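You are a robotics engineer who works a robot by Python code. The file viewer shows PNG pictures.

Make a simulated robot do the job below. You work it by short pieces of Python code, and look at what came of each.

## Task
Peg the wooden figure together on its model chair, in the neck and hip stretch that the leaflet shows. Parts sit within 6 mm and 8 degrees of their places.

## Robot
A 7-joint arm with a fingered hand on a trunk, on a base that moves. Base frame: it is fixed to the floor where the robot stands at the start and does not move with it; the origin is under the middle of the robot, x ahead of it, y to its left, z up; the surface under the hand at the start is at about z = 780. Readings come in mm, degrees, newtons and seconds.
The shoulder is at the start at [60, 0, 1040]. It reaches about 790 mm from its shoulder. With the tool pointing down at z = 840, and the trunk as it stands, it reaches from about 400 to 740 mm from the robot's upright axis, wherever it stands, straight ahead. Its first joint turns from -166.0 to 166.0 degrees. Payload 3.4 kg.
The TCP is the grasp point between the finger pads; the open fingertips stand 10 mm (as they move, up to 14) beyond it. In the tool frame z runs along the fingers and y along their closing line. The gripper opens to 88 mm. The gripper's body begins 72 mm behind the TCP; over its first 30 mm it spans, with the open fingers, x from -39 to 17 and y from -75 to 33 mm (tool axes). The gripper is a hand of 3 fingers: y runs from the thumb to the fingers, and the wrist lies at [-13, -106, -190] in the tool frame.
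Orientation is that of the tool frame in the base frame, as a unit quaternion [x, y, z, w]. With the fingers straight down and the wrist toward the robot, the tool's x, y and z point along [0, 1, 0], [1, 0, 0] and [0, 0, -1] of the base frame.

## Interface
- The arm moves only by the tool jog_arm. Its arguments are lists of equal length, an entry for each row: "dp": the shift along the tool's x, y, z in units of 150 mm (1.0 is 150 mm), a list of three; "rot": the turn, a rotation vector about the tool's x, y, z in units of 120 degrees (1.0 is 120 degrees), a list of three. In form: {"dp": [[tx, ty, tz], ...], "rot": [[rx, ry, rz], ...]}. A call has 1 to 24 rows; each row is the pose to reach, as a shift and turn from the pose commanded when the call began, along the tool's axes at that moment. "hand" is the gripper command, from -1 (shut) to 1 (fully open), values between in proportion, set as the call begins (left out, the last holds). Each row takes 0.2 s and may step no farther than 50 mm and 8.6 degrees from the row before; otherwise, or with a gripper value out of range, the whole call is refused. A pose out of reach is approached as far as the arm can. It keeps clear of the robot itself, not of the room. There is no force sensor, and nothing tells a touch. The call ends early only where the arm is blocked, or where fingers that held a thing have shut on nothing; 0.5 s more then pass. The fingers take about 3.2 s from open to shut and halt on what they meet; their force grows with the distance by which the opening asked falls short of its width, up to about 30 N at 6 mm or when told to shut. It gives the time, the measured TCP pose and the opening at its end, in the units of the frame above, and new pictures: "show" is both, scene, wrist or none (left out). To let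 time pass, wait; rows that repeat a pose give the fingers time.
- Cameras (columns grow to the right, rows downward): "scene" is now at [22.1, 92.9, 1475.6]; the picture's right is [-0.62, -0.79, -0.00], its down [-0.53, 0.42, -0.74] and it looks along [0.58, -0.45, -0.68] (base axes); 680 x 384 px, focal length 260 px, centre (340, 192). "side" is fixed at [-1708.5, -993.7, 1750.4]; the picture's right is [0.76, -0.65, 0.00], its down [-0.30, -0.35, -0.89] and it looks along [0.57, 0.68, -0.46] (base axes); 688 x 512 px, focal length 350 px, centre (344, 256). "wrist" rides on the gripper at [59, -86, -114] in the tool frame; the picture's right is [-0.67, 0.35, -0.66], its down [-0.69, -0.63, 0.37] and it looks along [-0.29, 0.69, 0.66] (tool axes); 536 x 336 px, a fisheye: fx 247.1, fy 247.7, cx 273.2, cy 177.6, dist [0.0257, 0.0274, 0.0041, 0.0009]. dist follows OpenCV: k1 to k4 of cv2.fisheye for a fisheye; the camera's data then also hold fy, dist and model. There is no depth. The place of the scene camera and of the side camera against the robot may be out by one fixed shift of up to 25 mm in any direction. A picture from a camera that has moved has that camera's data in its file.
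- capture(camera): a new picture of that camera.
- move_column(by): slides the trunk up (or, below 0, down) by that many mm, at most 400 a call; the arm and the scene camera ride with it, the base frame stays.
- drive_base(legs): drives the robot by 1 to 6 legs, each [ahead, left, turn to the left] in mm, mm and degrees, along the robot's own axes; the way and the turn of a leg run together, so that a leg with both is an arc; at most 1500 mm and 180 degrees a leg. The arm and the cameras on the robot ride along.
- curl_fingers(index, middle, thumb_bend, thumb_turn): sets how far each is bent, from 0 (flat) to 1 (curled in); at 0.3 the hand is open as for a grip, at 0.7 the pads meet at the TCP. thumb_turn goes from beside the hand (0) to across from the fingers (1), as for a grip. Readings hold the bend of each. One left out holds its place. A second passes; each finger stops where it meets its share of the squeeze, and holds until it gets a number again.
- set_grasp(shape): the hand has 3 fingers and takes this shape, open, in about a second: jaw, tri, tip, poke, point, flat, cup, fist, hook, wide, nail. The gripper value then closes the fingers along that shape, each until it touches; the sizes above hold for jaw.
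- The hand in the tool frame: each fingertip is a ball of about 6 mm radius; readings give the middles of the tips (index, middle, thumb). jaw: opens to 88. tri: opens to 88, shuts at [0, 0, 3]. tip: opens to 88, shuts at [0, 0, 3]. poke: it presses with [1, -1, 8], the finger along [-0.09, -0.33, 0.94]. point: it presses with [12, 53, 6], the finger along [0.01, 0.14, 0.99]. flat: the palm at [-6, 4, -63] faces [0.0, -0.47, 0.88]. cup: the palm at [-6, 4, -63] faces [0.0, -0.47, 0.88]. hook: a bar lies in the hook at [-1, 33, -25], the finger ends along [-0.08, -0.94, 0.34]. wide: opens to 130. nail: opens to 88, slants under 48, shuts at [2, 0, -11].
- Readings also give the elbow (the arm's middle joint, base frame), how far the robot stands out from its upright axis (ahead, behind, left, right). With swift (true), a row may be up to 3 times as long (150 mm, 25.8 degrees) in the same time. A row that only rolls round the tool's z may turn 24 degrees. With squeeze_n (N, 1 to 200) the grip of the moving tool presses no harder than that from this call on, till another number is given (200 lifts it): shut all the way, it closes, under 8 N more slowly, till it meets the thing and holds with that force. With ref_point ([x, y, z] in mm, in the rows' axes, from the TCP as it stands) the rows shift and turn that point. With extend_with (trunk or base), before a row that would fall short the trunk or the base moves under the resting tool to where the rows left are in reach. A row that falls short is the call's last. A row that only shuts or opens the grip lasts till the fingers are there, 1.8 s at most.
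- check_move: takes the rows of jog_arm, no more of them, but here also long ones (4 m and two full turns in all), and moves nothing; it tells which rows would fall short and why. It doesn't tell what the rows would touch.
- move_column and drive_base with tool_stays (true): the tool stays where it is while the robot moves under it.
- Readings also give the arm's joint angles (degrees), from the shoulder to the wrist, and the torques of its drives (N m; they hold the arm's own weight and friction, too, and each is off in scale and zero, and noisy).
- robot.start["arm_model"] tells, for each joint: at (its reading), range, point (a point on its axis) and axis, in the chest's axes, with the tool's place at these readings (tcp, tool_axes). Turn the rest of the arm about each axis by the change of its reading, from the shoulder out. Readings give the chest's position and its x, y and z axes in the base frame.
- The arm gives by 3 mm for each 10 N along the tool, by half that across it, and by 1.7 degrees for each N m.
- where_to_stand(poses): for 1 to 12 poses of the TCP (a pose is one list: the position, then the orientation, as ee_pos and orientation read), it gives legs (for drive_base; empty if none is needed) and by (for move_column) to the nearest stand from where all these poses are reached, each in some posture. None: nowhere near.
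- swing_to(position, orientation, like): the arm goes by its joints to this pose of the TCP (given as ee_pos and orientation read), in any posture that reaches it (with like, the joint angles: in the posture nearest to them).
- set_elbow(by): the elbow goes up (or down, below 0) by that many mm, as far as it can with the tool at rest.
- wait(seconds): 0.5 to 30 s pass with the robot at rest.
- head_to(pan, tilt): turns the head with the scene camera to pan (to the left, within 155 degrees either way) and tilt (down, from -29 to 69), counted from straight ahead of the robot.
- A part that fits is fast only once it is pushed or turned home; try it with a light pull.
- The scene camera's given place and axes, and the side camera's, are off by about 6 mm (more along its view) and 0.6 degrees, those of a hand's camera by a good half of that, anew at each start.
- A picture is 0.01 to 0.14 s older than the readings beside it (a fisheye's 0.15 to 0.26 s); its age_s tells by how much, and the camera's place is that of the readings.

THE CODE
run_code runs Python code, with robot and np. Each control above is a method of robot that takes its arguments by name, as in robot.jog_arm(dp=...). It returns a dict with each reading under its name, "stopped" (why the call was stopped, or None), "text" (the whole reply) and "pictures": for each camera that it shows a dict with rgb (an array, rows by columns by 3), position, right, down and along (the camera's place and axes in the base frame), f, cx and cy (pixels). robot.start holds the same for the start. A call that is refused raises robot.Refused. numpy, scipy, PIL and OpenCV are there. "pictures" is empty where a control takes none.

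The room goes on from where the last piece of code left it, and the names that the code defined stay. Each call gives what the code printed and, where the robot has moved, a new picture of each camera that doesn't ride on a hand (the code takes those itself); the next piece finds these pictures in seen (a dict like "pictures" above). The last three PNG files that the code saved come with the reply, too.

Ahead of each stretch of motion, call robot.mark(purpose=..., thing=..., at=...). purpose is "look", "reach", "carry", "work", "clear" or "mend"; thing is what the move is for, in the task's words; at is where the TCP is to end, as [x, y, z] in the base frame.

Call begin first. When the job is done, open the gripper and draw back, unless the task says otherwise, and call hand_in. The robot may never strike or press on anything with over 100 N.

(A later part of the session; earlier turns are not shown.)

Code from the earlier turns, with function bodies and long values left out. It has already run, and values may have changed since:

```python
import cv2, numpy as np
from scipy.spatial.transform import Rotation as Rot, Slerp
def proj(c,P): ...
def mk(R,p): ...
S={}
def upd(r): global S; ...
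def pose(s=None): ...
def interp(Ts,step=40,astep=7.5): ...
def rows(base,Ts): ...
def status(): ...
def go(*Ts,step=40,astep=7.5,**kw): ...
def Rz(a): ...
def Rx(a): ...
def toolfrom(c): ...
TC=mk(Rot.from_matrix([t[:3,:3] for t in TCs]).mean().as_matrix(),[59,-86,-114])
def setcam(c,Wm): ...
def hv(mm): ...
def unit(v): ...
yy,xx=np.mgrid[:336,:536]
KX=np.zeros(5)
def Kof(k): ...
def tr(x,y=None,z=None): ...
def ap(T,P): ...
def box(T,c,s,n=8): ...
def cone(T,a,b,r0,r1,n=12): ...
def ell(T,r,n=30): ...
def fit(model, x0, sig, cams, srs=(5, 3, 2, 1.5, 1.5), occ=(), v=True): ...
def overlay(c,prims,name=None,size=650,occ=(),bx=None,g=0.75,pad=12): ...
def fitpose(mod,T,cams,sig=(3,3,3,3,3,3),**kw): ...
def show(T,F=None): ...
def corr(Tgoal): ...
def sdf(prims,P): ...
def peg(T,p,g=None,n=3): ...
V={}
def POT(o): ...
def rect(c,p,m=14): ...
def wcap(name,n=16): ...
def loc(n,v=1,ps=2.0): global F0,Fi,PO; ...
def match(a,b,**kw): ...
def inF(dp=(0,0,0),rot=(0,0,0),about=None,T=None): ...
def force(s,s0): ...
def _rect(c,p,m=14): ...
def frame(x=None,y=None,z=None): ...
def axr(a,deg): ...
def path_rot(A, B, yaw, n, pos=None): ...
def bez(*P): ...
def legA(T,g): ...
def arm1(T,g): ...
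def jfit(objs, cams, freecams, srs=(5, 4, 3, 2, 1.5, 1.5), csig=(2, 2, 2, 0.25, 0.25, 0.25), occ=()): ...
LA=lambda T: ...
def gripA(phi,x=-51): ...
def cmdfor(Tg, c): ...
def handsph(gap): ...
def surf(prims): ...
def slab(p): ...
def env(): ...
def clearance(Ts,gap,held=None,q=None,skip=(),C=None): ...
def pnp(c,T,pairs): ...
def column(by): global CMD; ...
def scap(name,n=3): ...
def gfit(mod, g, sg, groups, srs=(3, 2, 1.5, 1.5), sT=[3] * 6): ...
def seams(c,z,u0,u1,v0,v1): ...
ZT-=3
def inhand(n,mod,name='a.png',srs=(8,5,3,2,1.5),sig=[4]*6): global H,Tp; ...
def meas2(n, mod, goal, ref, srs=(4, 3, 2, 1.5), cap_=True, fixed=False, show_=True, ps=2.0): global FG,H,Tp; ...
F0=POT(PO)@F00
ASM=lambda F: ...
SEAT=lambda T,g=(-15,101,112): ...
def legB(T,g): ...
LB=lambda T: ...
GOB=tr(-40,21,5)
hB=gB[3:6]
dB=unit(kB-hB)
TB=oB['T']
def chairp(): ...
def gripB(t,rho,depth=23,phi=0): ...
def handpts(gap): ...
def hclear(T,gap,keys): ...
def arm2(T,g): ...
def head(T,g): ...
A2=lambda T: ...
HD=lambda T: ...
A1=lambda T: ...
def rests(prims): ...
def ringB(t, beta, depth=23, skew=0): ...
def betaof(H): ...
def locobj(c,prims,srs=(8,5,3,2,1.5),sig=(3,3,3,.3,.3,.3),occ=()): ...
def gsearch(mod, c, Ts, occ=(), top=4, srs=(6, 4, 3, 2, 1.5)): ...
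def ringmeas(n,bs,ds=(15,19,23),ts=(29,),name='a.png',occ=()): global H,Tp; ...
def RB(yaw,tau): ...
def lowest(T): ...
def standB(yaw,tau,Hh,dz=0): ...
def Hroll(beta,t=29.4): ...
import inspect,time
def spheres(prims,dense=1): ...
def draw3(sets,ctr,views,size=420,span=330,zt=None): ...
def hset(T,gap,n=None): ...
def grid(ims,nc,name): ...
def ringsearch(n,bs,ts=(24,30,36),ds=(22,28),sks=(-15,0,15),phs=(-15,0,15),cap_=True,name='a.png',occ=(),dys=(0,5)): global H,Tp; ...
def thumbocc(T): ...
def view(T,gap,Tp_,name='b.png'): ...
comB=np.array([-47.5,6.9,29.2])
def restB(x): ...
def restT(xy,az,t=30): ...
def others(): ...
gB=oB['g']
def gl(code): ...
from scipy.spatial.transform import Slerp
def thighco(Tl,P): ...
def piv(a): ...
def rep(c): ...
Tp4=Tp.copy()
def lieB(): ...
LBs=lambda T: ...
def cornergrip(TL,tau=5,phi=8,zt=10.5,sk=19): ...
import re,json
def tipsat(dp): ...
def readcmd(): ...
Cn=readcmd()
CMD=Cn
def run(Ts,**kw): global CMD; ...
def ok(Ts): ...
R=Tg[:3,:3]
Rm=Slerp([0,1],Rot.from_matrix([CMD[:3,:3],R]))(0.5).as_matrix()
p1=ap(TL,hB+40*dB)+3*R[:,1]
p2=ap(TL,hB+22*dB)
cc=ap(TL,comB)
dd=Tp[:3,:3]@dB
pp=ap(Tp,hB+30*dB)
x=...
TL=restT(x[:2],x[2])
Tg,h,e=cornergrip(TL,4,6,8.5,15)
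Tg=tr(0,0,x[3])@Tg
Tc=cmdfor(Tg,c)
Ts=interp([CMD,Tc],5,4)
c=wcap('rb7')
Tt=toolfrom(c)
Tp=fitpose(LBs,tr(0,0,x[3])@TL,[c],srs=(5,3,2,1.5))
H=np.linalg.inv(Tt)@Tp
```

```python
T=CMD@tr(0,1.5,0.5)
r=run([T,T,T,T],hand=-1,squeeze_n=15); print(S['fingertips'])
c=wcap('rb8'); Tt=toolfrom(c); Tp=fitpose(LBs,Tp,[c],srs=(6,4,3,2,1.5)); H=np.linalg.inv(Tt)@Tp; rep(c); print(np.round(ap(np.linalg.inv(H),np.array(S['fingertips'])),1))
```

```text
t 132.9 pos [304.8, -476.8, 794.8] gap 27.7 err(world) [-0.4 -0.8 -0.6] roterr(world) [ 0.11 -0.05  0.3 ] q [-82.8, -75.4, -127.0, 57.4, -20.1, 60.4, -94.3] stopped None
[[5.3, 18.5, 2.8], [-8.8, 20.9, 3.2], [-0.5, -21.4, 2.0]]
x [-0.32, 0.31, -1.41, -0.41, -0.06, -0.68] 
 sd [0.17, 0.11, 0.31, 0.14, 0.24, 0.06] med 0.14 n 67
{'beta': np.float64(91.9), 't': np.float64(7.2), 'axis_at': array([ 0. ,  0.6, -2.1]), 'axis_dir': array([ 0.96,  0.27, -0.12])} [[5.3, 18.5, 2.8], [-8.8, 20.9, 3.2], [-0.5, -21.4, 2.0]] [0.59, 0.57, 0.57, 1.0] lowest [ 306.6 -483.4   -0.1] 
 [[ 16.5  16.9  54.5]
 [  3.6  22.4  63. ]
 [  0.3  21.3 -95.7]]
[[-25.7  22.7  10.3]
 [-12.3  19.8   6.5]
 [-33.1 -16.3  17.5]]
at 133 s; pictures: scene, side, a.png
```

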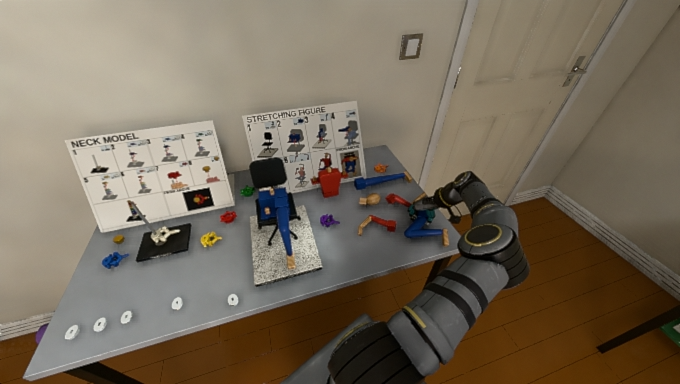

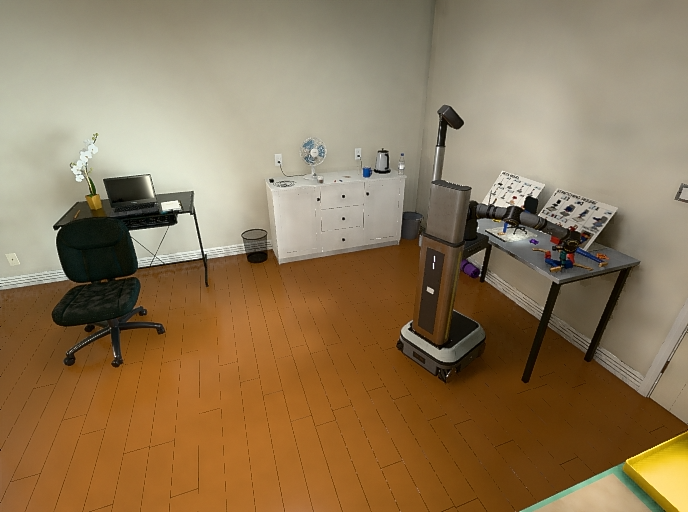

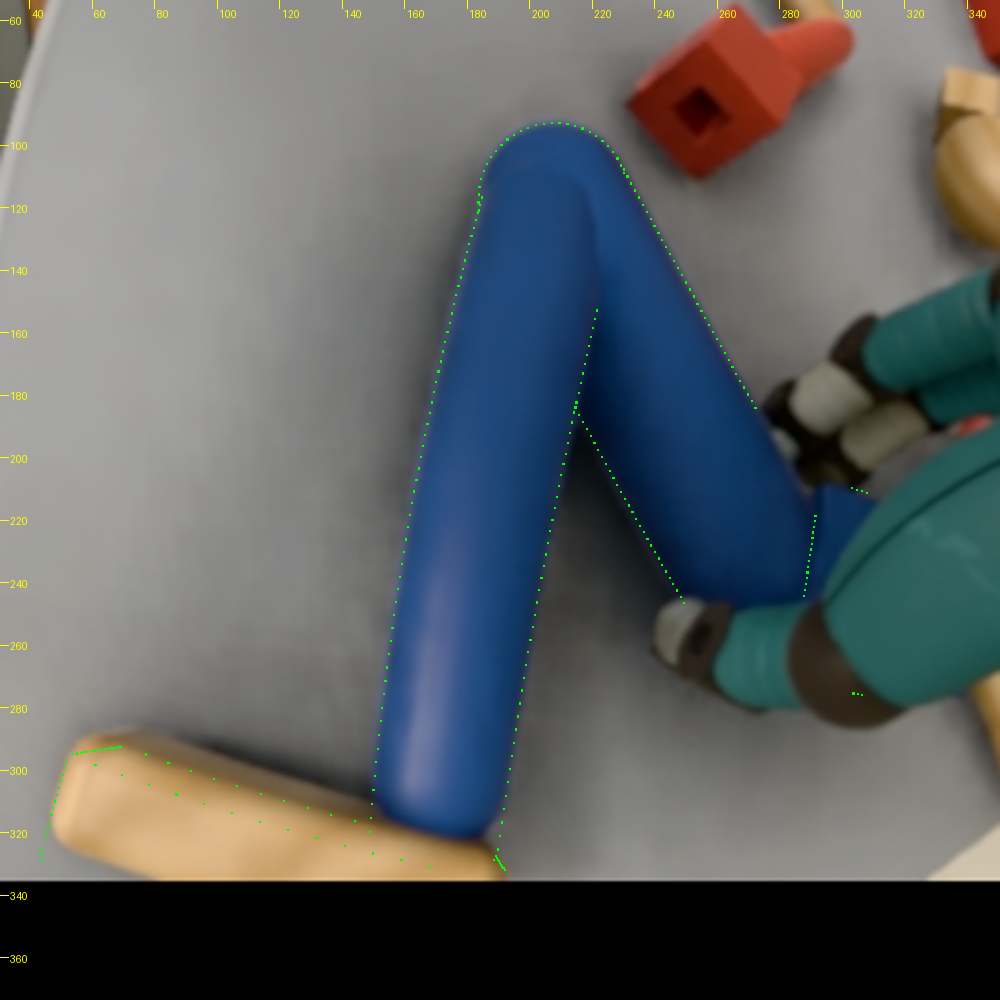

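```python
def rbox(T,s,r,n=5):
    h=np.array(s)/2-r; out=[]
    for a in range(3):
        b,c_=(a+1)%3,(a+2)%3
        for sb in(-1,1):
            for sc in(-1,1):
                p=np.zeros(3); p[b]=sb*h[b]; p[c_]=sc*h[c_]; e=np.eye(3)[a]*h[a]; out.append(cone(T,p-e,p+e,r,r,n if s[a]>30 else 2))
        out.append(box(T,[0,0,0],2*h+2*r*np.eye(3)[a],0))
    return out
def legB2(T,g):
    bx,by,bz=g[:3]; h=g[3:6]; k=g[6:9]; a=g[9:12]; r0,r1,r2,r3=g[12:16]; f=g[16:19]; fs=g[19:22]
    return [box(T,[g[26],0,bz/2],[bx,by,bz],14),box(T,[0,0,0.05],[g[22],g[22],0.1],4),cone(T,h,k,r0,r1,22),ell(T@tr(k),[r1]*3,24),cone(T,k,a,r2,r3,22),ell(T@tr(h),[r0]*3,24),ell(T@tr(a),[r3]*3,16)]+rbox(T@mk(Rx(g[24])@Rz(g[25]),f),fs,g[23],7)
g2=np.r_[gB,3,0,0,0]
def fromH(n,t,b,d): return toolfrom(V[n])@np.linalg.inv(ringB(t,b,d))
toe=gB[16:19]+[-26.3,0,0]
init={'z1':fromH('z1',29.4,-67.5,6.2),'rb1':fromH('rb1',28.6,-69.4,7.4),
'rb2':pnp(V['rb2'],fromH('rb2',50,-38,23),[(gB[6:9],(277,186)),(gB[9:12],(277,153)),(toe,(254,105)),((17.7,16.8,32),(343.5,284)),((17.7,16.8,0),(385.5,267))]),
'rb3':pnp(V['rb3'],fromH('rb3',50,-38,23),[(gB[6:9],(283,170)),(toe,(254,112)),((17.7,16.8,32),(336,295.5)),((17.7,16.8,0),(381,278.5))]),
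'rb4':pnp(V['rb4'],fromH('rb4',40,55,20),[(gB[6:9],(314,162)),(gB[9:12],(183,288)),(toe,(117,250)),((17.7,-16.8,32),(310,321.5)),((17.7,16.8,32),(348.5,301)),((-17.7,-16.8,32),(281,300))]),
'rb5':Tp4,'rb6':tr(0,0,1.4)@TL,'rb7':Tp,'rb8':Tp,'b1':TB,'b2':TB}
def tightmask(c):
    a=c['rgb'].astype(float); m=np.zeros(a.shape[:2],np.uint8)
    cv2.fillPoly(m,[np.array([(326,205),(322,175),(345,145),(355,133),(412,149),(480,203),(536,168),(536,336),(436,336),(385,247),(330,255)])],1)
    ct=dict(Kof(KX)); setcam(ct,TC); tips=c['S']['fingertips']
    for tip,root,r in zip(tips[:2],[(315,162),(330,178)],[9,9]):
        u=proj(ct,np.array(tip)); u=u+7*unit(np.array(root)-u); cv2.line(m,tuple(int(a) for a in u),root,1,2*r)
    u=proj(ct,np.array(tips[2])); cv2.line(m,(int(u[0]+5),int(u[1]+3)),(285,int(u[1]+12)),1,30); cv2.circle(m,(306,int(u[1]+10)),25,1,-1)
    teal=(a[...,1]>a[...,0]*1.3+8)&(a[...,1]>a[...,2]*0.85)&(xx>240)&(yy>130)
    m|=cv2.dilate(teal.astype(np.uint8),np.ones((5,5),np.uint8)); m[np.hypot(xx-273,yy-177)>292]=1; c['hm']=m; return m
for n in('rb2','rb3','rb4','rb5','rb6','rb7','rb8'): tightmask(V[n])
grp=[[fitpose(lambda T:legB2(T,g2),T,[V[n]],srs=(5,4,3),v=False),[V[n]]] for n,T in init.items()]
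sg=np.r_[.15,.15,.3,[1.5]*9,[.5]*4,[2]*6,.3,1,3,2,.3]
t0=time.time()
for srs in((5,4,3),(3,2,1.5)):
    g2,Ts_=gfit(legB2,g2,sg,grp,srs=srs); grp=[[T,g_[1]] for T,g_ in zip(Ts_,grp)]
print(time.time()-t0)
grid([overlay(g_[1][0],legB2(g_[0],g2),size=520) for g_ in grp[1:]],4,'a.png')
```

```text
pnp res [-0.   0.1 -0.8  0.   0.6  0.1 -0.1 -0.5  0.4  0.3]
pnp res [-0.  -0.  -0.1 -0.   0.3 -0.2 -0.2  0.3]
pnp res [-0.4  2.8 -4.6  4.9  1.9 -3.7  0.9  0.8  0.8 -2.5  1.6 -2.8]
[35.4, 33.5, 32.3, -24.2, 2.9, 16.6, -81.9, 51.9, 34.2, -71.6, -57.0, 45.0, 15.6, 13.8, 13.0, 7.9, -89.2, -58.9, 43.7, 52.2, 13.4, 18.5, 9.8, 0.0, -1.0, 0.8, -0.7]
([233.3, -476.2, 906.6], [-174.1, 10.1, -162.6])
([317.0, -481.1, 911.3], [87.3, -39.9, -57.3])
([363.0, -454.0, 849.7], [74.9, -7.1, -59.4])
([301.4, -532.7, 858.5], [70.8, -13.4, -62.4])
([328.2, -484.7, 794.0], [37.6, 2.9, -47.1])
([322.4, -506.6, 790.0], [19.6, -8.9, -53.6])
([322.0, -503.7, 790.6], [-2.0, -19.4, -42.9])
([322.9, -501.4, 791.2], [-0.4, -18.5, -42.2])
([322.0, -502.3, 791.3], [1.0, -18.7, -42.9])
([188.1, -461.6, 819.0], [-174.8, 11.0, -162.9])
([189.1, -460.6, 818.3], [-175.2, 11.5, -163.7])
[35.5, 33.4, 32.2, -24.9, 3.4, 17.0, -82.1, 52.1, 34.0, -71.8, -57.0, 45.0, 15.7, 13.7, 13.0, 7.8, -89.3, -58.9, 43.3, 52.3, 13.2, 18.3, 9.6, 0.0, 0.5, 0.3, -0.9]
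([233.1, -476.1, 906.7], [-174.1, 10.0, -162.6])
([317.0, -481.2, 911.4], [87.0, -39.8, -57.2])
([362.9, -453.9, 850.0], [74.7, -7.2, -59.3])
([301.4, -532.7, 858.7], [70.7, -13.4, -62.3])
([328.1, -484.6, 794.2], [37.6, 3.1, -46.9])
([322.4, -506.8, 790.2], [19.5, -8.9, -53.5])
([322.0, -503.8, 790.6], [-2.0, -19.2, -42.9])
([323.0, -501.2, 790.3], [-0.6, -17.8, -42.2])
([321.5, -502.6, 791.1], [0.6, -18.0, -42.9])
([187.9, -461.4, 819.2], [-174.8, 10.8, -162.9])
([188.9, -460.4, 818.4], [-175.3, 11.4, -163.9])
29.52546191215515
at 133 s; pictures: none, as the robot has not moved
```

```python
ims=[overlay(g_[1][0],legB2(g_[0],g2),size=600) for g_ in grp[1:]]
grid(ims[:4],2,'a.png'); grid(ims[4:8],2,'b.png'); grid(ims[8:],2,'c.png')
```

```text
at 133 s; pictures: a.png, b.png, c.png
```

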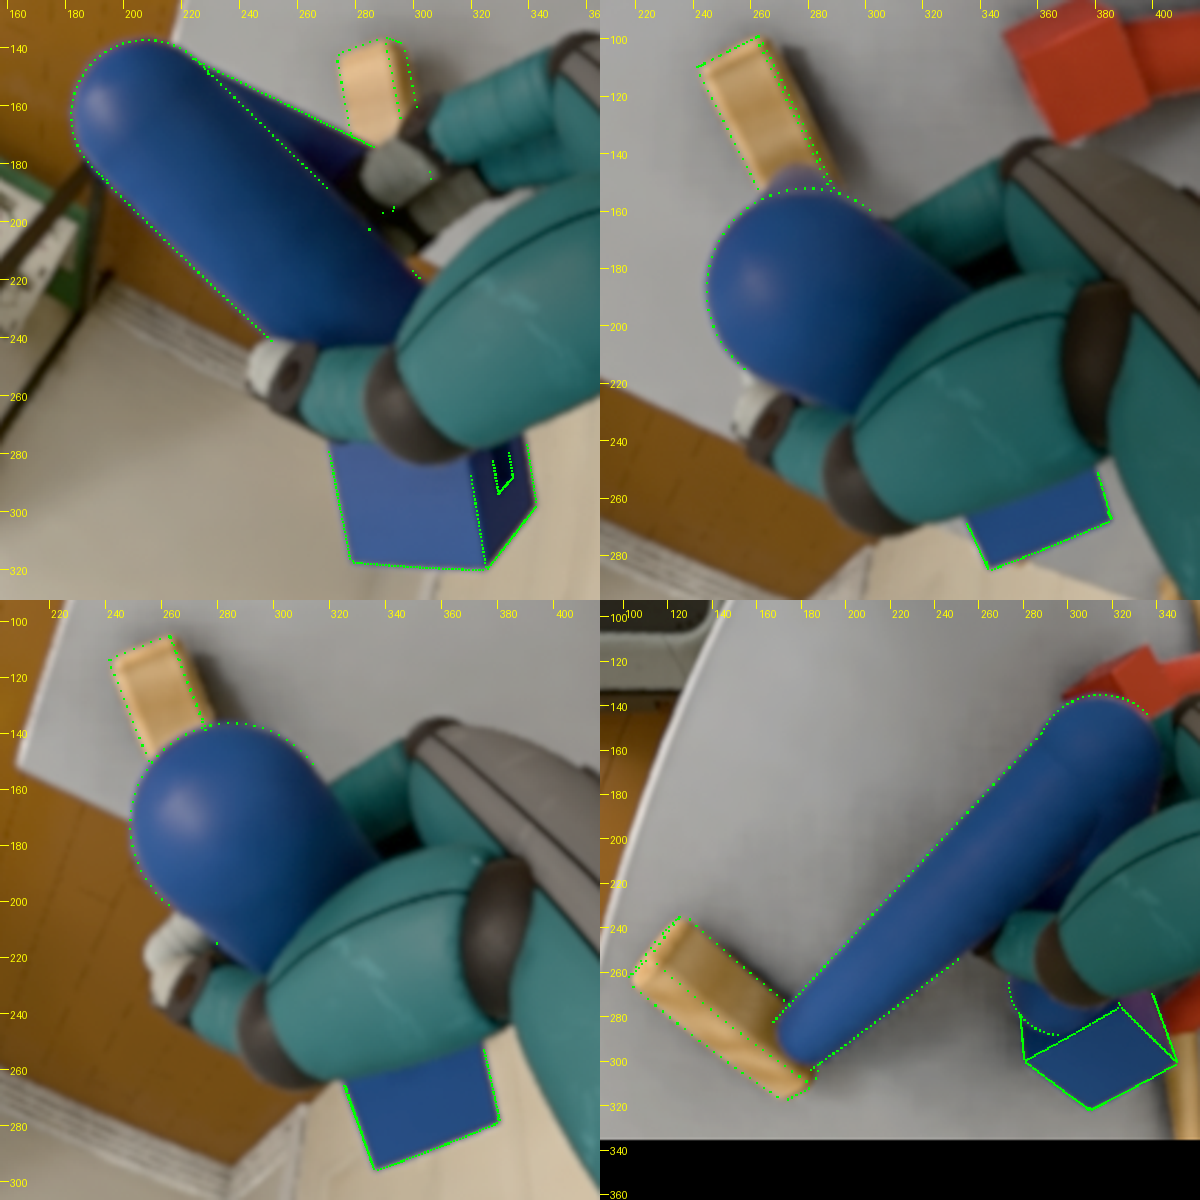

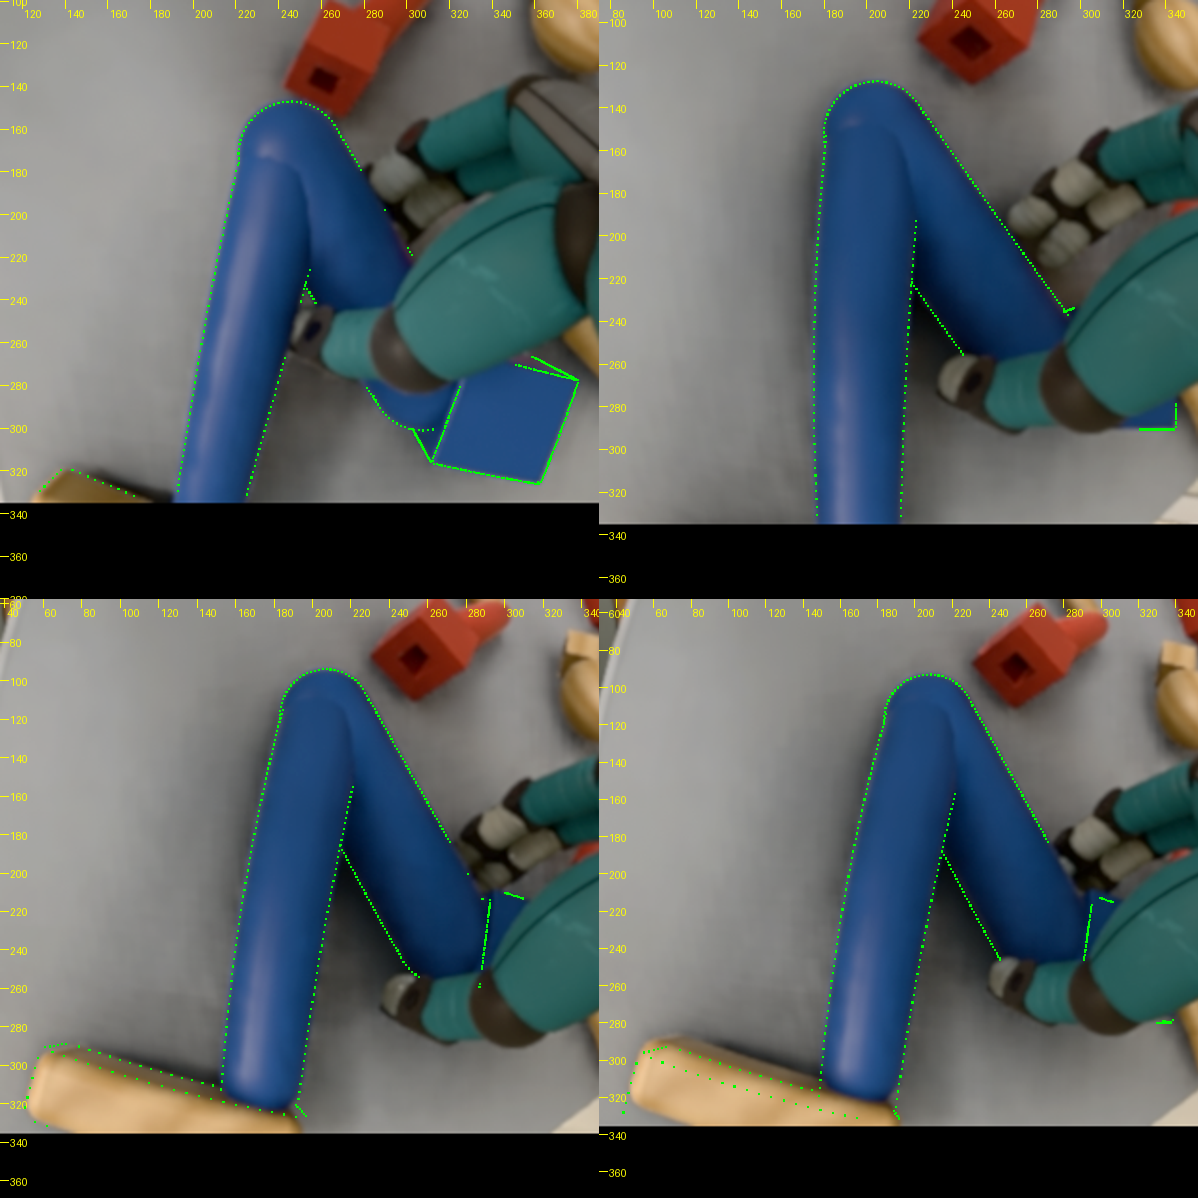

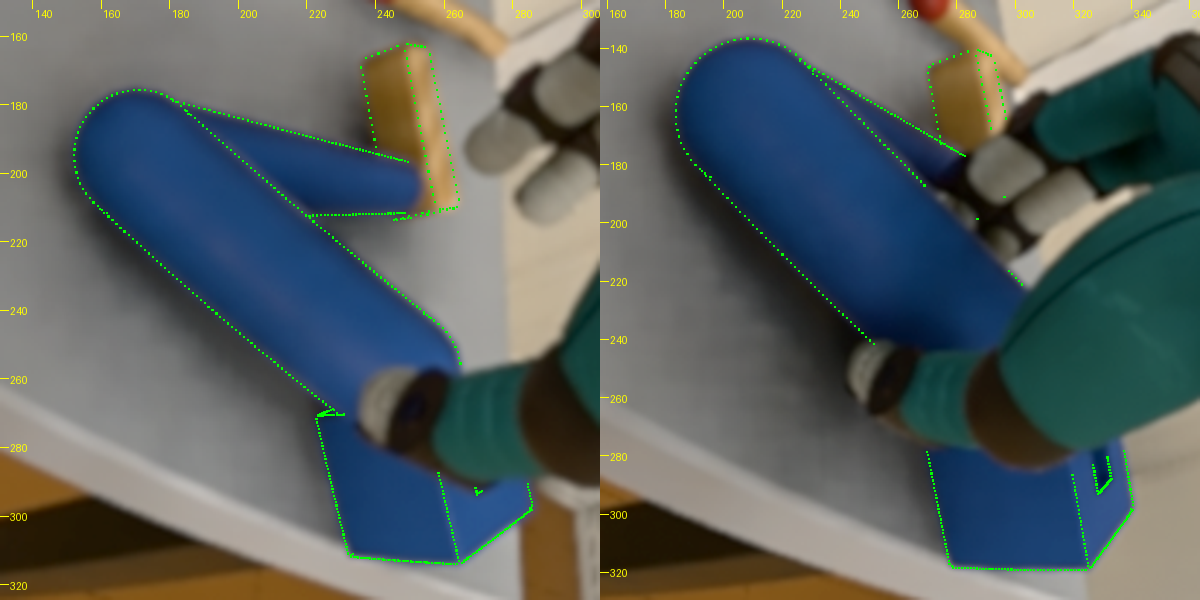

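```python
def legB2(T,g):
    bx,by,bz=g[:3]; h=g[3:6]; k=g[6:9]; a=g[9:12]; r0,r1,r2,r3=g[12:16]; f=g[16:19]; fs=g[19:22]
    return [box(T,[0,0,bz/2],[bx,by,bz],16),box(T,[0,0,0.05],[g[22],g[22],0.1],3),cone(T,h,k,r0,r1,22),ell(T@tr(k),[r1]*3,28),cone(T,k,a,r2,r3,22),ell(T@tr(h),[r0]*3,24),ell(T@tr(a),[r3]*3,24),box(T,f,fs,6)]
g2=g2[:23].copy(); g2[[3,6,9,16]]+=0.9; g2[9:12]=g2[9:12]+7.5*unit(g2[6:9]-g2[9:12]); g2[15]=8.2
for g_ in grp: g_[0]=g_[0]@tr(-0.9,0,0)
for i in(7,8):
    c=grp[i][1][0]; grp[i][0]=pnp(c,grp[i][0],[(g2[6:9],proj(c,ap(grp[i][0],g2[6:9]))),((-17.7,16.7,32.2),(292.7,206.7) if i==7 else (294,207.5)),(g2[3:6]+20*dB,proj(c,ap(grp[i][0],g2[3:6]+20*dB))),(g2[9:12],(173,303) if i==7 else (171,301)),(g2[16:19]+[-26,6.6,9.1],(56,295) if i==7 else (52,292))])
sg=np.r_[.15,.15,.3,[1.5]*9,[.5]*4,[2]*6,.3]
for srs in((4,3),(3,2,1.5)):
    g2,Ts_=gfit(legB2,g2,sg,grp,srs=srs); grp=[[T,g_[1]] for T,g_ in zip(Ts_,grp)]
ims=[overlay(g_[1][0],legB2(g_[0],g2),size=700) for g_ in (grp[4],grp[6],grp[7],grp[8])]; grid(ims,2,'a.png')
```

```text
pnp res [-1.6 -1.3 -0.6 -0.6 -1.2 -1.7  0.   8.6  2.8 -5.2]
pnp res [-1.4 -0.5 -0.6 -0.5 -1.5 -3.7 -0.1 10.3  3.2 -6. ]
[35.4, 33.5, 32.3, -24.1, 3.5, 16.8, -81.1, 52.5, 34.2, -72.1, -45.7, 43.7, 15.7, 13.8, 13.0, 8.5, -89.1, -58.4, 43.8, 52.0, 12.9, 18.4, 10.2]
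([233.8, -476.2, 906.6], [-173.9, 10.2, -162.9])
([316.7, -480.9, 910.8], [87.1, -40.3, -57.1])
([362.8, -453.6, 849.5], [75.0, -7.5, -59.3])
([301.1, -532.3, 858.3], [70.8, -13.7, -62.4])
([327.7, -484.2, 793.9], [37.6, 2.8, -46.8])
([322.0, -506.3, 789.7], [19.4, -9.2, -53.3])
([322.0, -503.4, 790.2], [-1.6, -19.6, -42.6])
([322.8, -501.0, 791.0], [-0.2, -18.8, -42.0])
([323.0, -501.0, 789.6], [-0.2, -18.9, -42.7])
([188.6, -461.5, 819.0], [-174.7, 11.1, -163.2])
([189.5, -460.7, 818.3], [-175.2, 11.8, -163.9])
[35.4, 33.5, 32.3, -24.2, 3.4, 16.9, -81.4, 52.2, 34.2, -71.8, -46.1, 43.5, 15.6, 13.7, 13.0, 8.5, -88.6, -58.8, 43.7, 52.2, 13.0, 18.4, 10.2]
([233.9, -476.1, 906.7], [-173.9, 10.1, -162.6])
([316.7, -480.9, 910.8], [87.0, -40.0, -57.1])
([362.7, -453.4, 849.7], [74.9, -7.2, -59.4])
([301.1, -532.2, 858.3], [70.8, -13.4, -62.4])
([327.7, -484.0, 794.0], [37.9, 3.1, -46.9])
([321.9, -506.4, 789.9], [19.1, -9.4, -53.7])
([322.2, -503.4, 790.2], [-1.2, -19.8, -42.9])
([322.7, -501.0, 790.8], [0.1, -18.7, -42.3])
([322.9, -501.0, 789.5], [-0.0, -18.7, -43.1])
([188.7, -461.4, 819.1], [-174.6, 10.8, -162.9])
([189.7, -460.5, 818.4], [-175.2, 11.5, -163.9])
at 133 s; pictures: a.png
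```

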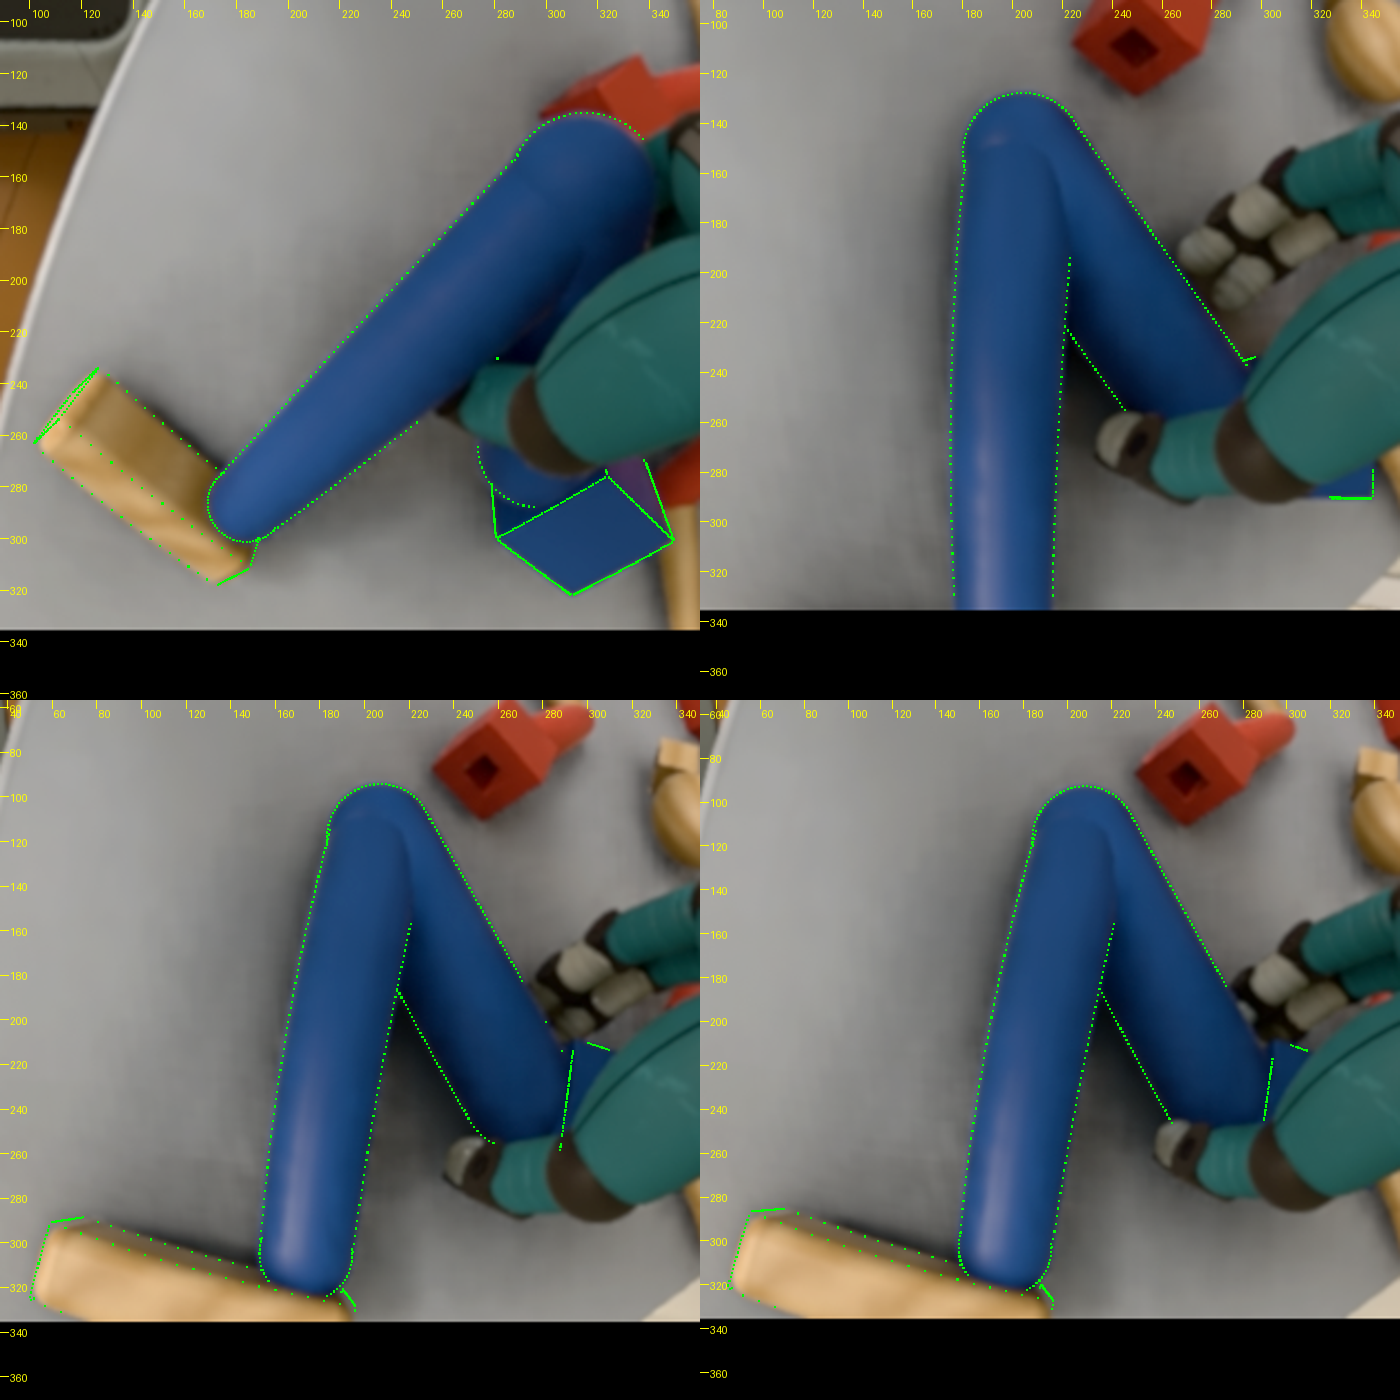

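```python
LB=lambda T:legB2(T,g2)
Tp=grp[8][0]; H=np.linalg.inv(toolfrom(V['rb8']))@Tp; print('tool in part',show(np.linalg.inv(H)))
Tpre=F0@GOB@tr(0,0,30)@np.linalg.inv(H)
robot.mark(purpose='carry',thing='crossed leg',at=(F0@GOB@np.linalg.inv(H))[:3,3].round().tolist())
r=run([tr(0,0,6)@CMD,tr(1,2,15)@CMD,tr(3,6,30)@CMD])
c=inhand('rb9',LB)
```

```text
tool in part ([-26.5, 5.3, 14.6], [-169.2, -11.4, 158.5])
t 134.2 pos [306.5, -470.4, 825.2] gap 26.5 err(world) [-1.7 -0.4 -0.2] roterr(world) [0.07 0.11 0.29] q [-81.4, -71.3, -125.3, 60.7, -19.7, 61.5, -91.8] stopped None
x [0.98, -1.16, 1.8, -1.3, -3.55, -0.65] 
 sd [0.09, 0.09, 0.2, 0.12, 0.15, 0.05] med 0.19 n 109
tool in part ([-26.7, 5.8, 14.6], [-169.1, -15.2, 159.2]) [[4.1, 18.8, 3.6], [-10.2, 18.7, 2.7], [0.4, -20.8, 3.3]] [0.58, 0.58, 0.57, 1.0]
at 134 s; pictures: scene, side, a.png
```

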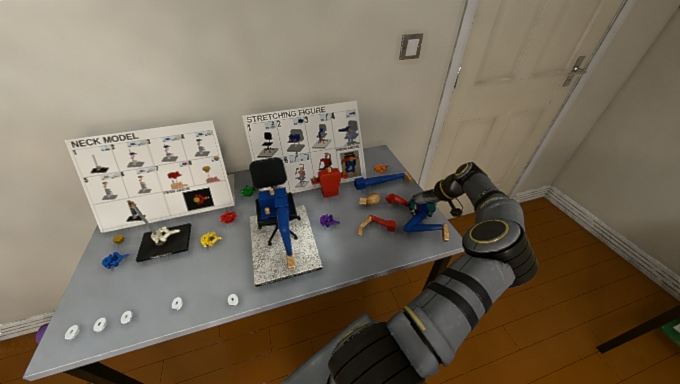

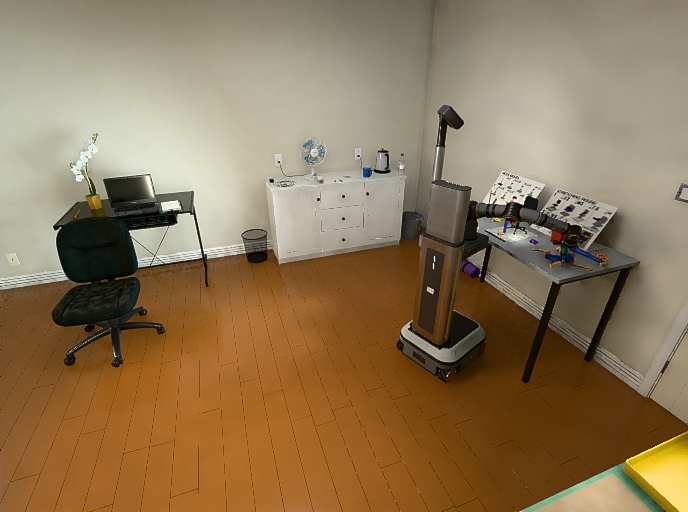

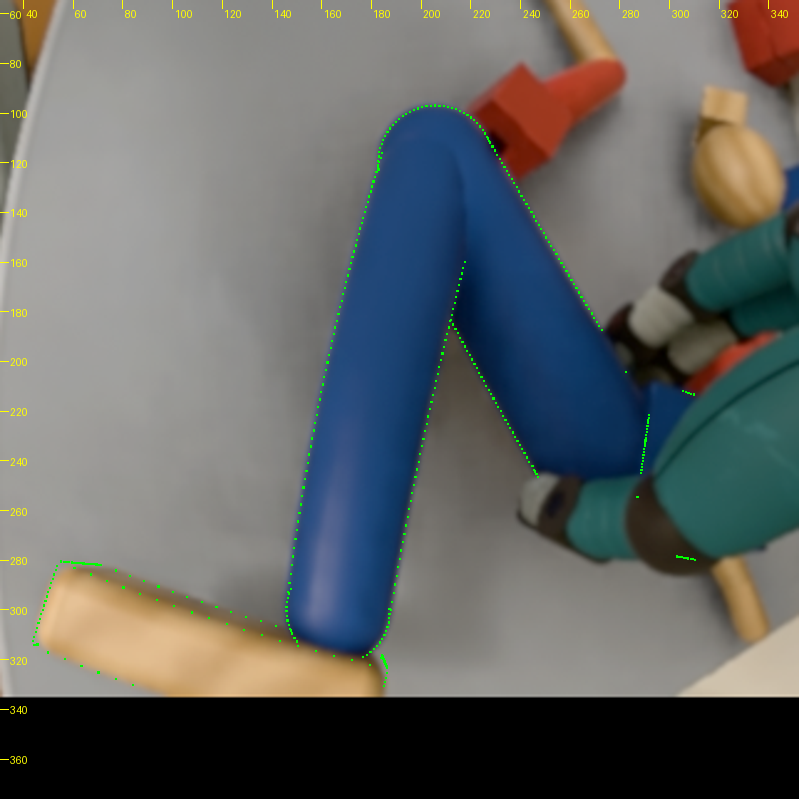

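```python
c=inhand('rb9b',LB,name=None)
Tpre=F0@GOB@tr(0,0,30)@np.linalg.inv(H); a=CMD[:3,3]; b=Tpre[:3,3]
yaw=np.degrees(np.arctan2(*Tpre[1::-1,0])-np.arctan2(*CMD[1::-1,0])); f_=bez(a,a+[20,40,190],b+[-50,-30,90],b)
ease=lambda s:0.5*s+0.5*(3*s*s-2*s**3)
P=path_rot(CMD,Tpre,yaw,20,lambda s:f_(ease(s)))
clearance(P[1::2],27,lambda T:LB(T@H)); ok(P)
print(max(np.linalg.norm(p[:3,3]-q[:3,3]) for p,q in zip([CMD]+P[:-1],P)))
```

```text
x [0.01, -0.01, 0.0, -0.04, -0.02, 0.01] 
 sd [0.1, 0.09, 0.19, 0.12, 0.15, 0.05] med 0.19 n 109
tool in part ([-26.7, 5.8, 14.6], [-169.1, -15.2, 159.2]) [[4.1, 18.8, 3.6], [-10.2, 18.7, 2.7], [0.4, -20.8, 3.3]] [0.58, 0.58, 0.57, 1.0]
0 [ 314 -459  860] [ -82  -67 -124   61  -19   67  -90]  hand0-arm1 59 | arm13-head 219 | part129-arm1 42
1 [ 325 -432  901] [ -83  -62 -122   64  -18   71  -86]  hand0-arm1 80 | arm13-head 235 | part127-arm1 77
2 [ 345 -387  941] [ -82  -54 -119   71  -15   72  -81]  hand1-arm1 119 | arm13-head 253 | part120-arm1 116
3 [ 372 -325  974] [ -83  -47 -115   79  -12   72  -74]  hand1-head 152 | arm13-head 272 | part25-head 143
4 [ 405 -253  995] [ -86  -41 -112   86   -9   70  -67]  hand5-legA 148 | arm13-chair 286 | part129-legA 128
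5 [ 439 -182 1003] [ -94  -38 -110   89   -8   68  -59]  hand4-legA 88 | arm13-chair 231 | part129-legA 79
6 [ 470 -121 1000] [-105  -39 -112   88   -9   66  -52]  hand1-legA 48 | arm13-chair 184 | part11-legA 49
7 [496 -78 987] [-115  -42 -115   84  -11   66  -47]  hand1-legA 32 | arm13-chair 146 | part22-legA 31
8 [514 -54 970] [-123  -47 -118   79  -13   67  -46]  hand2-legA 26 | arm13-chair 115 | part0-legA 14
9 [524 -44 955] [-129  -52 -120   73  -14   70  -46]  hand2-legA 16 | arm13-chair 90 | part25-pelvis 2
every row is in reach
41.13861228639431
at 134 s; pictures: scene, side
```

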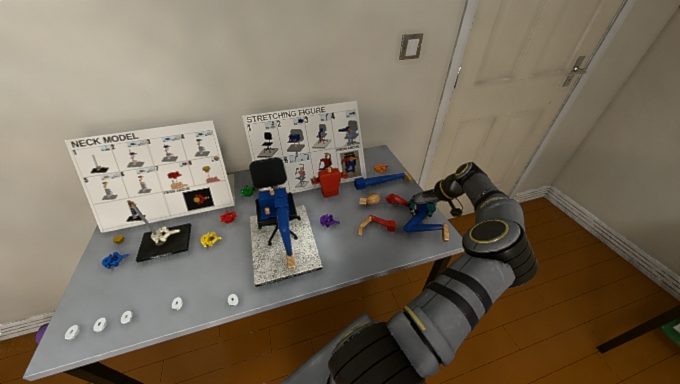

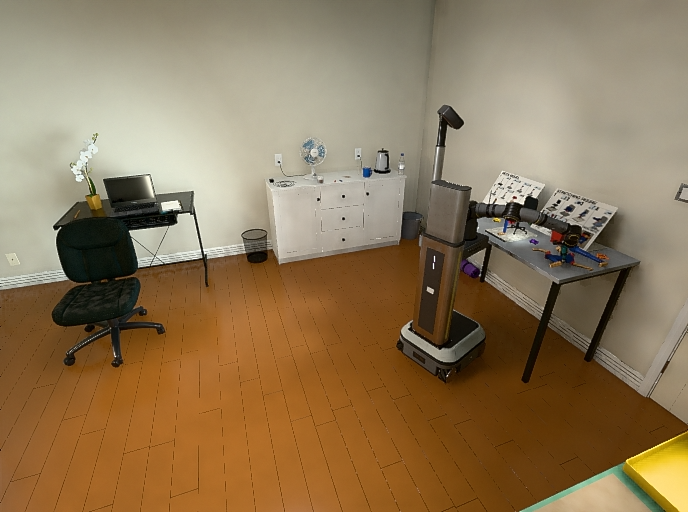

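```python
Fr=F0@mk(Rz(-3.7),[0,0,0]); Tpre=Fr@GOB@tr(-6,0,37)@np.linalg.inv(H); b=Tpre[:3,3]; f_=bez(a,a+[20,40,190],b+[-45,-30,80],b)
P=path_rot(CMD,Tpre,yaw,21,lambda s:f_(ease(s))); ok(P); r=run(P); SF=dict(S)
def meas3(n,mod,goal,ref,srs=(4,3,2,1.5),cap_=True,fixed=False,ps=2.0,rs=(.7,.7,.5,.3,.3,2),size=1000,tm=True):
    global H,Tp,FG,Fr
    c=wcap(n) if cap_ else V[n]
    if tm: tightmask(c)
    Fo=F0.copy(); loc(n,ps=ps); Fr=F0@np.linalg.inv(Fo)@Fr
    if not fixed: Tp=fitpose(mod,toolfrom(c)@H,[c],srs=srs,occ=ref(Fr),v=False); H=np.linalg.inv(toolfrom(c))@Tp
    else: Tp=toolfrom(c)@H
    yw=show(Fr,F0)[1][2]; Fr=fitpose(ref,F0@mk(Rz(yw),[0,0,0]),[c],sig=rs,occ=mod(Tp),srs=(4,3,2,1.5),v=False); FG=Fr@goal; c['Fr']=Fr; c['Tp']=Tp
    print('ref',show(Fr,F0),'\nPART in goal',show(Tp,FG),'tool in part',show(np.linalg.inv(H)),'\nvis-cmd',np.round(F0[:3,:3].T@(toolfrom(c)[:3,3]-CMD[:3,3]),1),'F',force(S,SF),S['fingertips'])
    overlay(c,mod(Tp)+ref(Fr),'a.png',size); return c
c=meas3('p1',LB,GOB,ASM,srs=(8,5,3,2,1.5))
s_=scap('p1',8); overlay(s_,LB(Tp)+ASM(Fr),'b.png',900)
```

```text
every row is in reach
t 138.9 pos [522.7, -39.5, 962.3] gap 26.2 err(world) [ 0.5 -1.3  0.7] roterr(world) [-0.08  0.02 -0.07] q [-126.9, -49.8, -118.8, 76.0, -13.8, 67.7, -42.3] stopped None
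loc p1 {'plate': (39, 0.1), 'L2': (191, 0.07)} plate [ 2.76 -0.04  0.01] sd [0.84 0.68 0.45] [0.78 0.47 0.16] vis-read [-0.4  1.2  0. ]
ref ([0.5, -0.6, -0.3], [-0.2, -0.6, -3.6]) 
PART in goal ([-4.4, 0.7, 38.8], [0.2, 0.5, 1.5]) tool in part ([-26.7, 6.2, 14.5], [-169.1, -15.2, 157.3]) 
vis-cmd [ 0.1 -0.   0.7] F [0. 0. 0.] [[4.8, 17.9, 3.3], [-10.2, 18.7, 2.7], [0.6, -22.2, 2.3]]
at 139 s; pictures: scene, side, a.png, b.png
```

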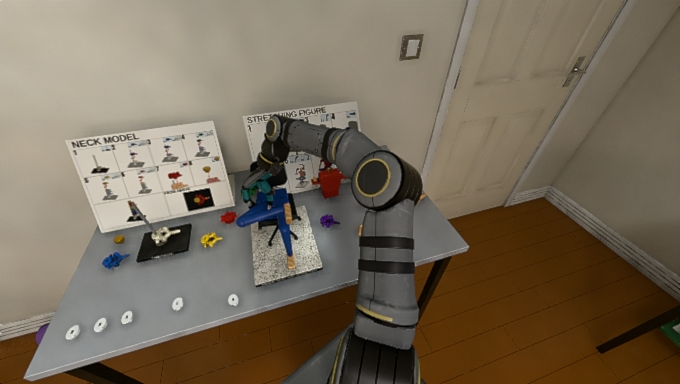

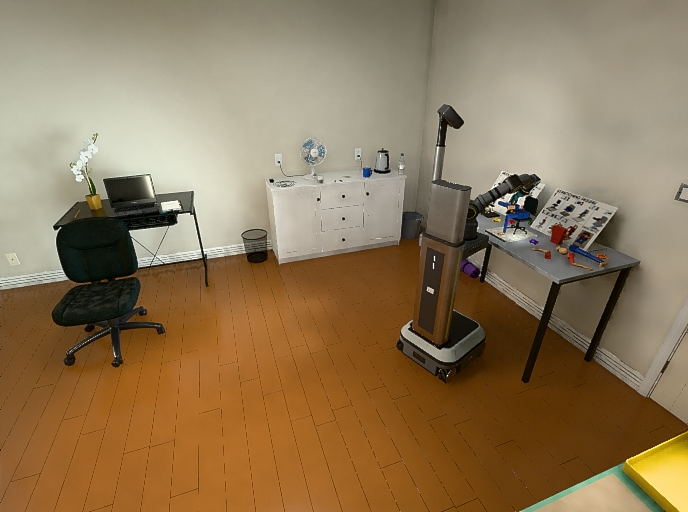

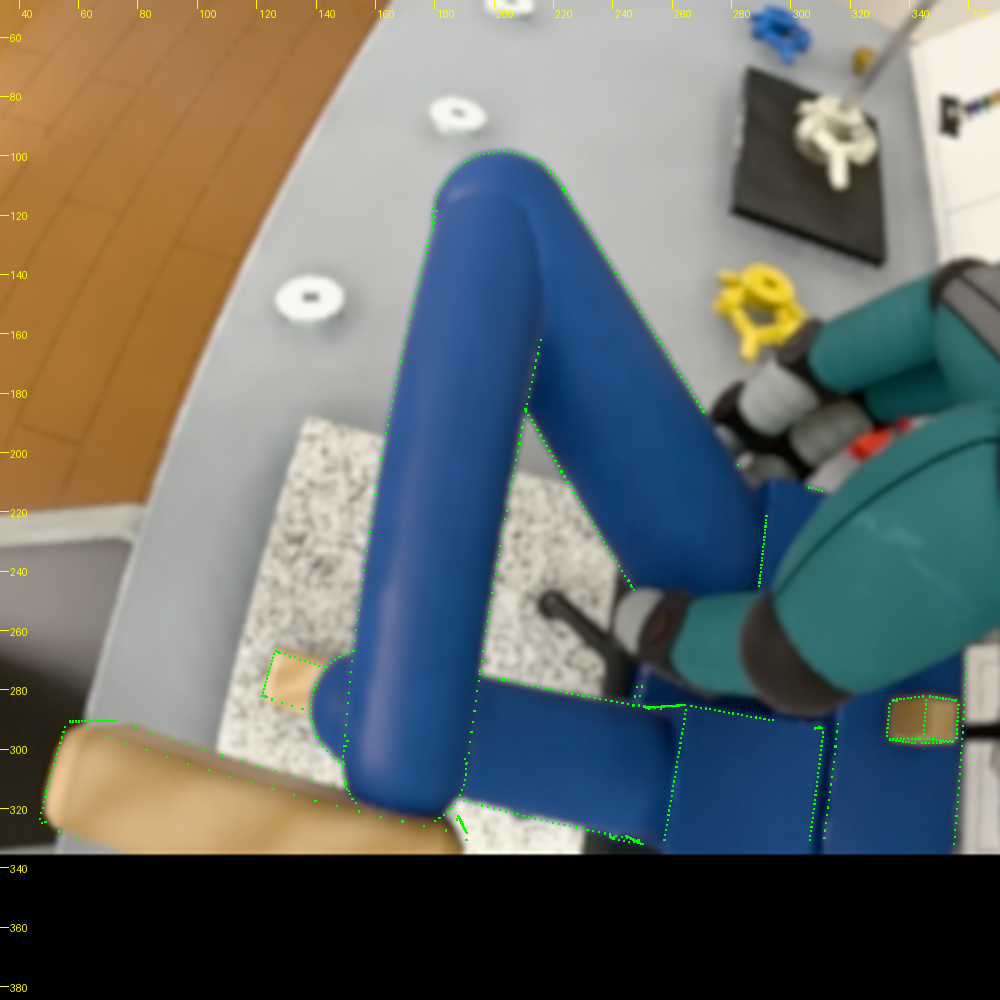

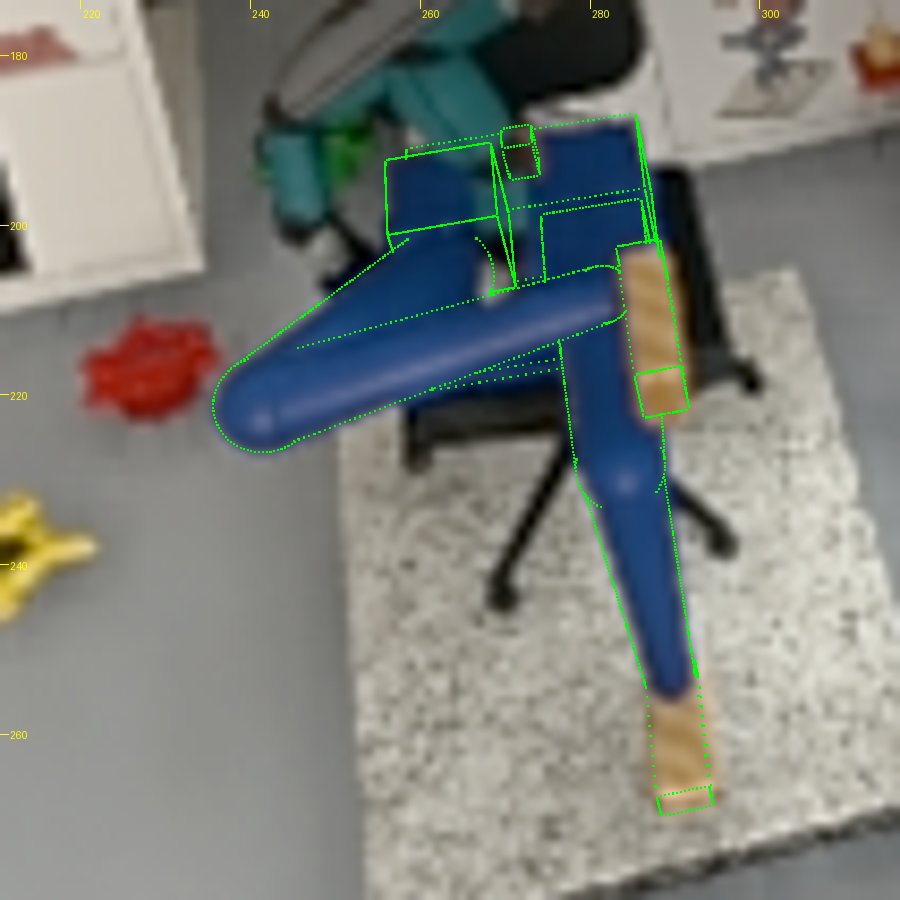

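```python
r=go(corr(FG@tr(-1.5,0,28)),corr(FG@tr(-0.3,0,17.5)),step=8)
c=meas3('p2',LB,GOB,ASM); SF=dict(S)
```

```text
t 140.2 pos [526.7, -39.9, 941.3] gap 26.2 err(world) [0.5 0.2 1.1] roterr(world) [-0.07 -0.14  0.06] q [-127.2, -51.5, -120.0, 77.4, -15.2, 63.9, -41.8] stopped None
loc p2 {'plate': (38, 0.08), 'L2': (219, 0.06)} plate [2.39 0.22 0.  ] sd [0.75 0.6  0.5 ] [0.76 0.72 0.24] vis-read [ 0.5  0.4 -0.8]
ref ([0.2, -0.2, -0.9], [0.2, -0.4, -3.5]) 
PART in goal ([0.6, 0.5, 17.3], [-0.2, -0.5, -0.9]) tool in part ([-26.3, 5.9, 14.8], [-169.0, -15.5, 158.3]) 
vis-cmd [0.8 0.9 0.3] F [ 0.3 -0.9  1.1] [[4.8, 17.9, 3.3], [-10.2, 18.7, 2.7], [0.6, -22.2, 2.3]]
at 140 s; pictures: scene, side, a.png
```

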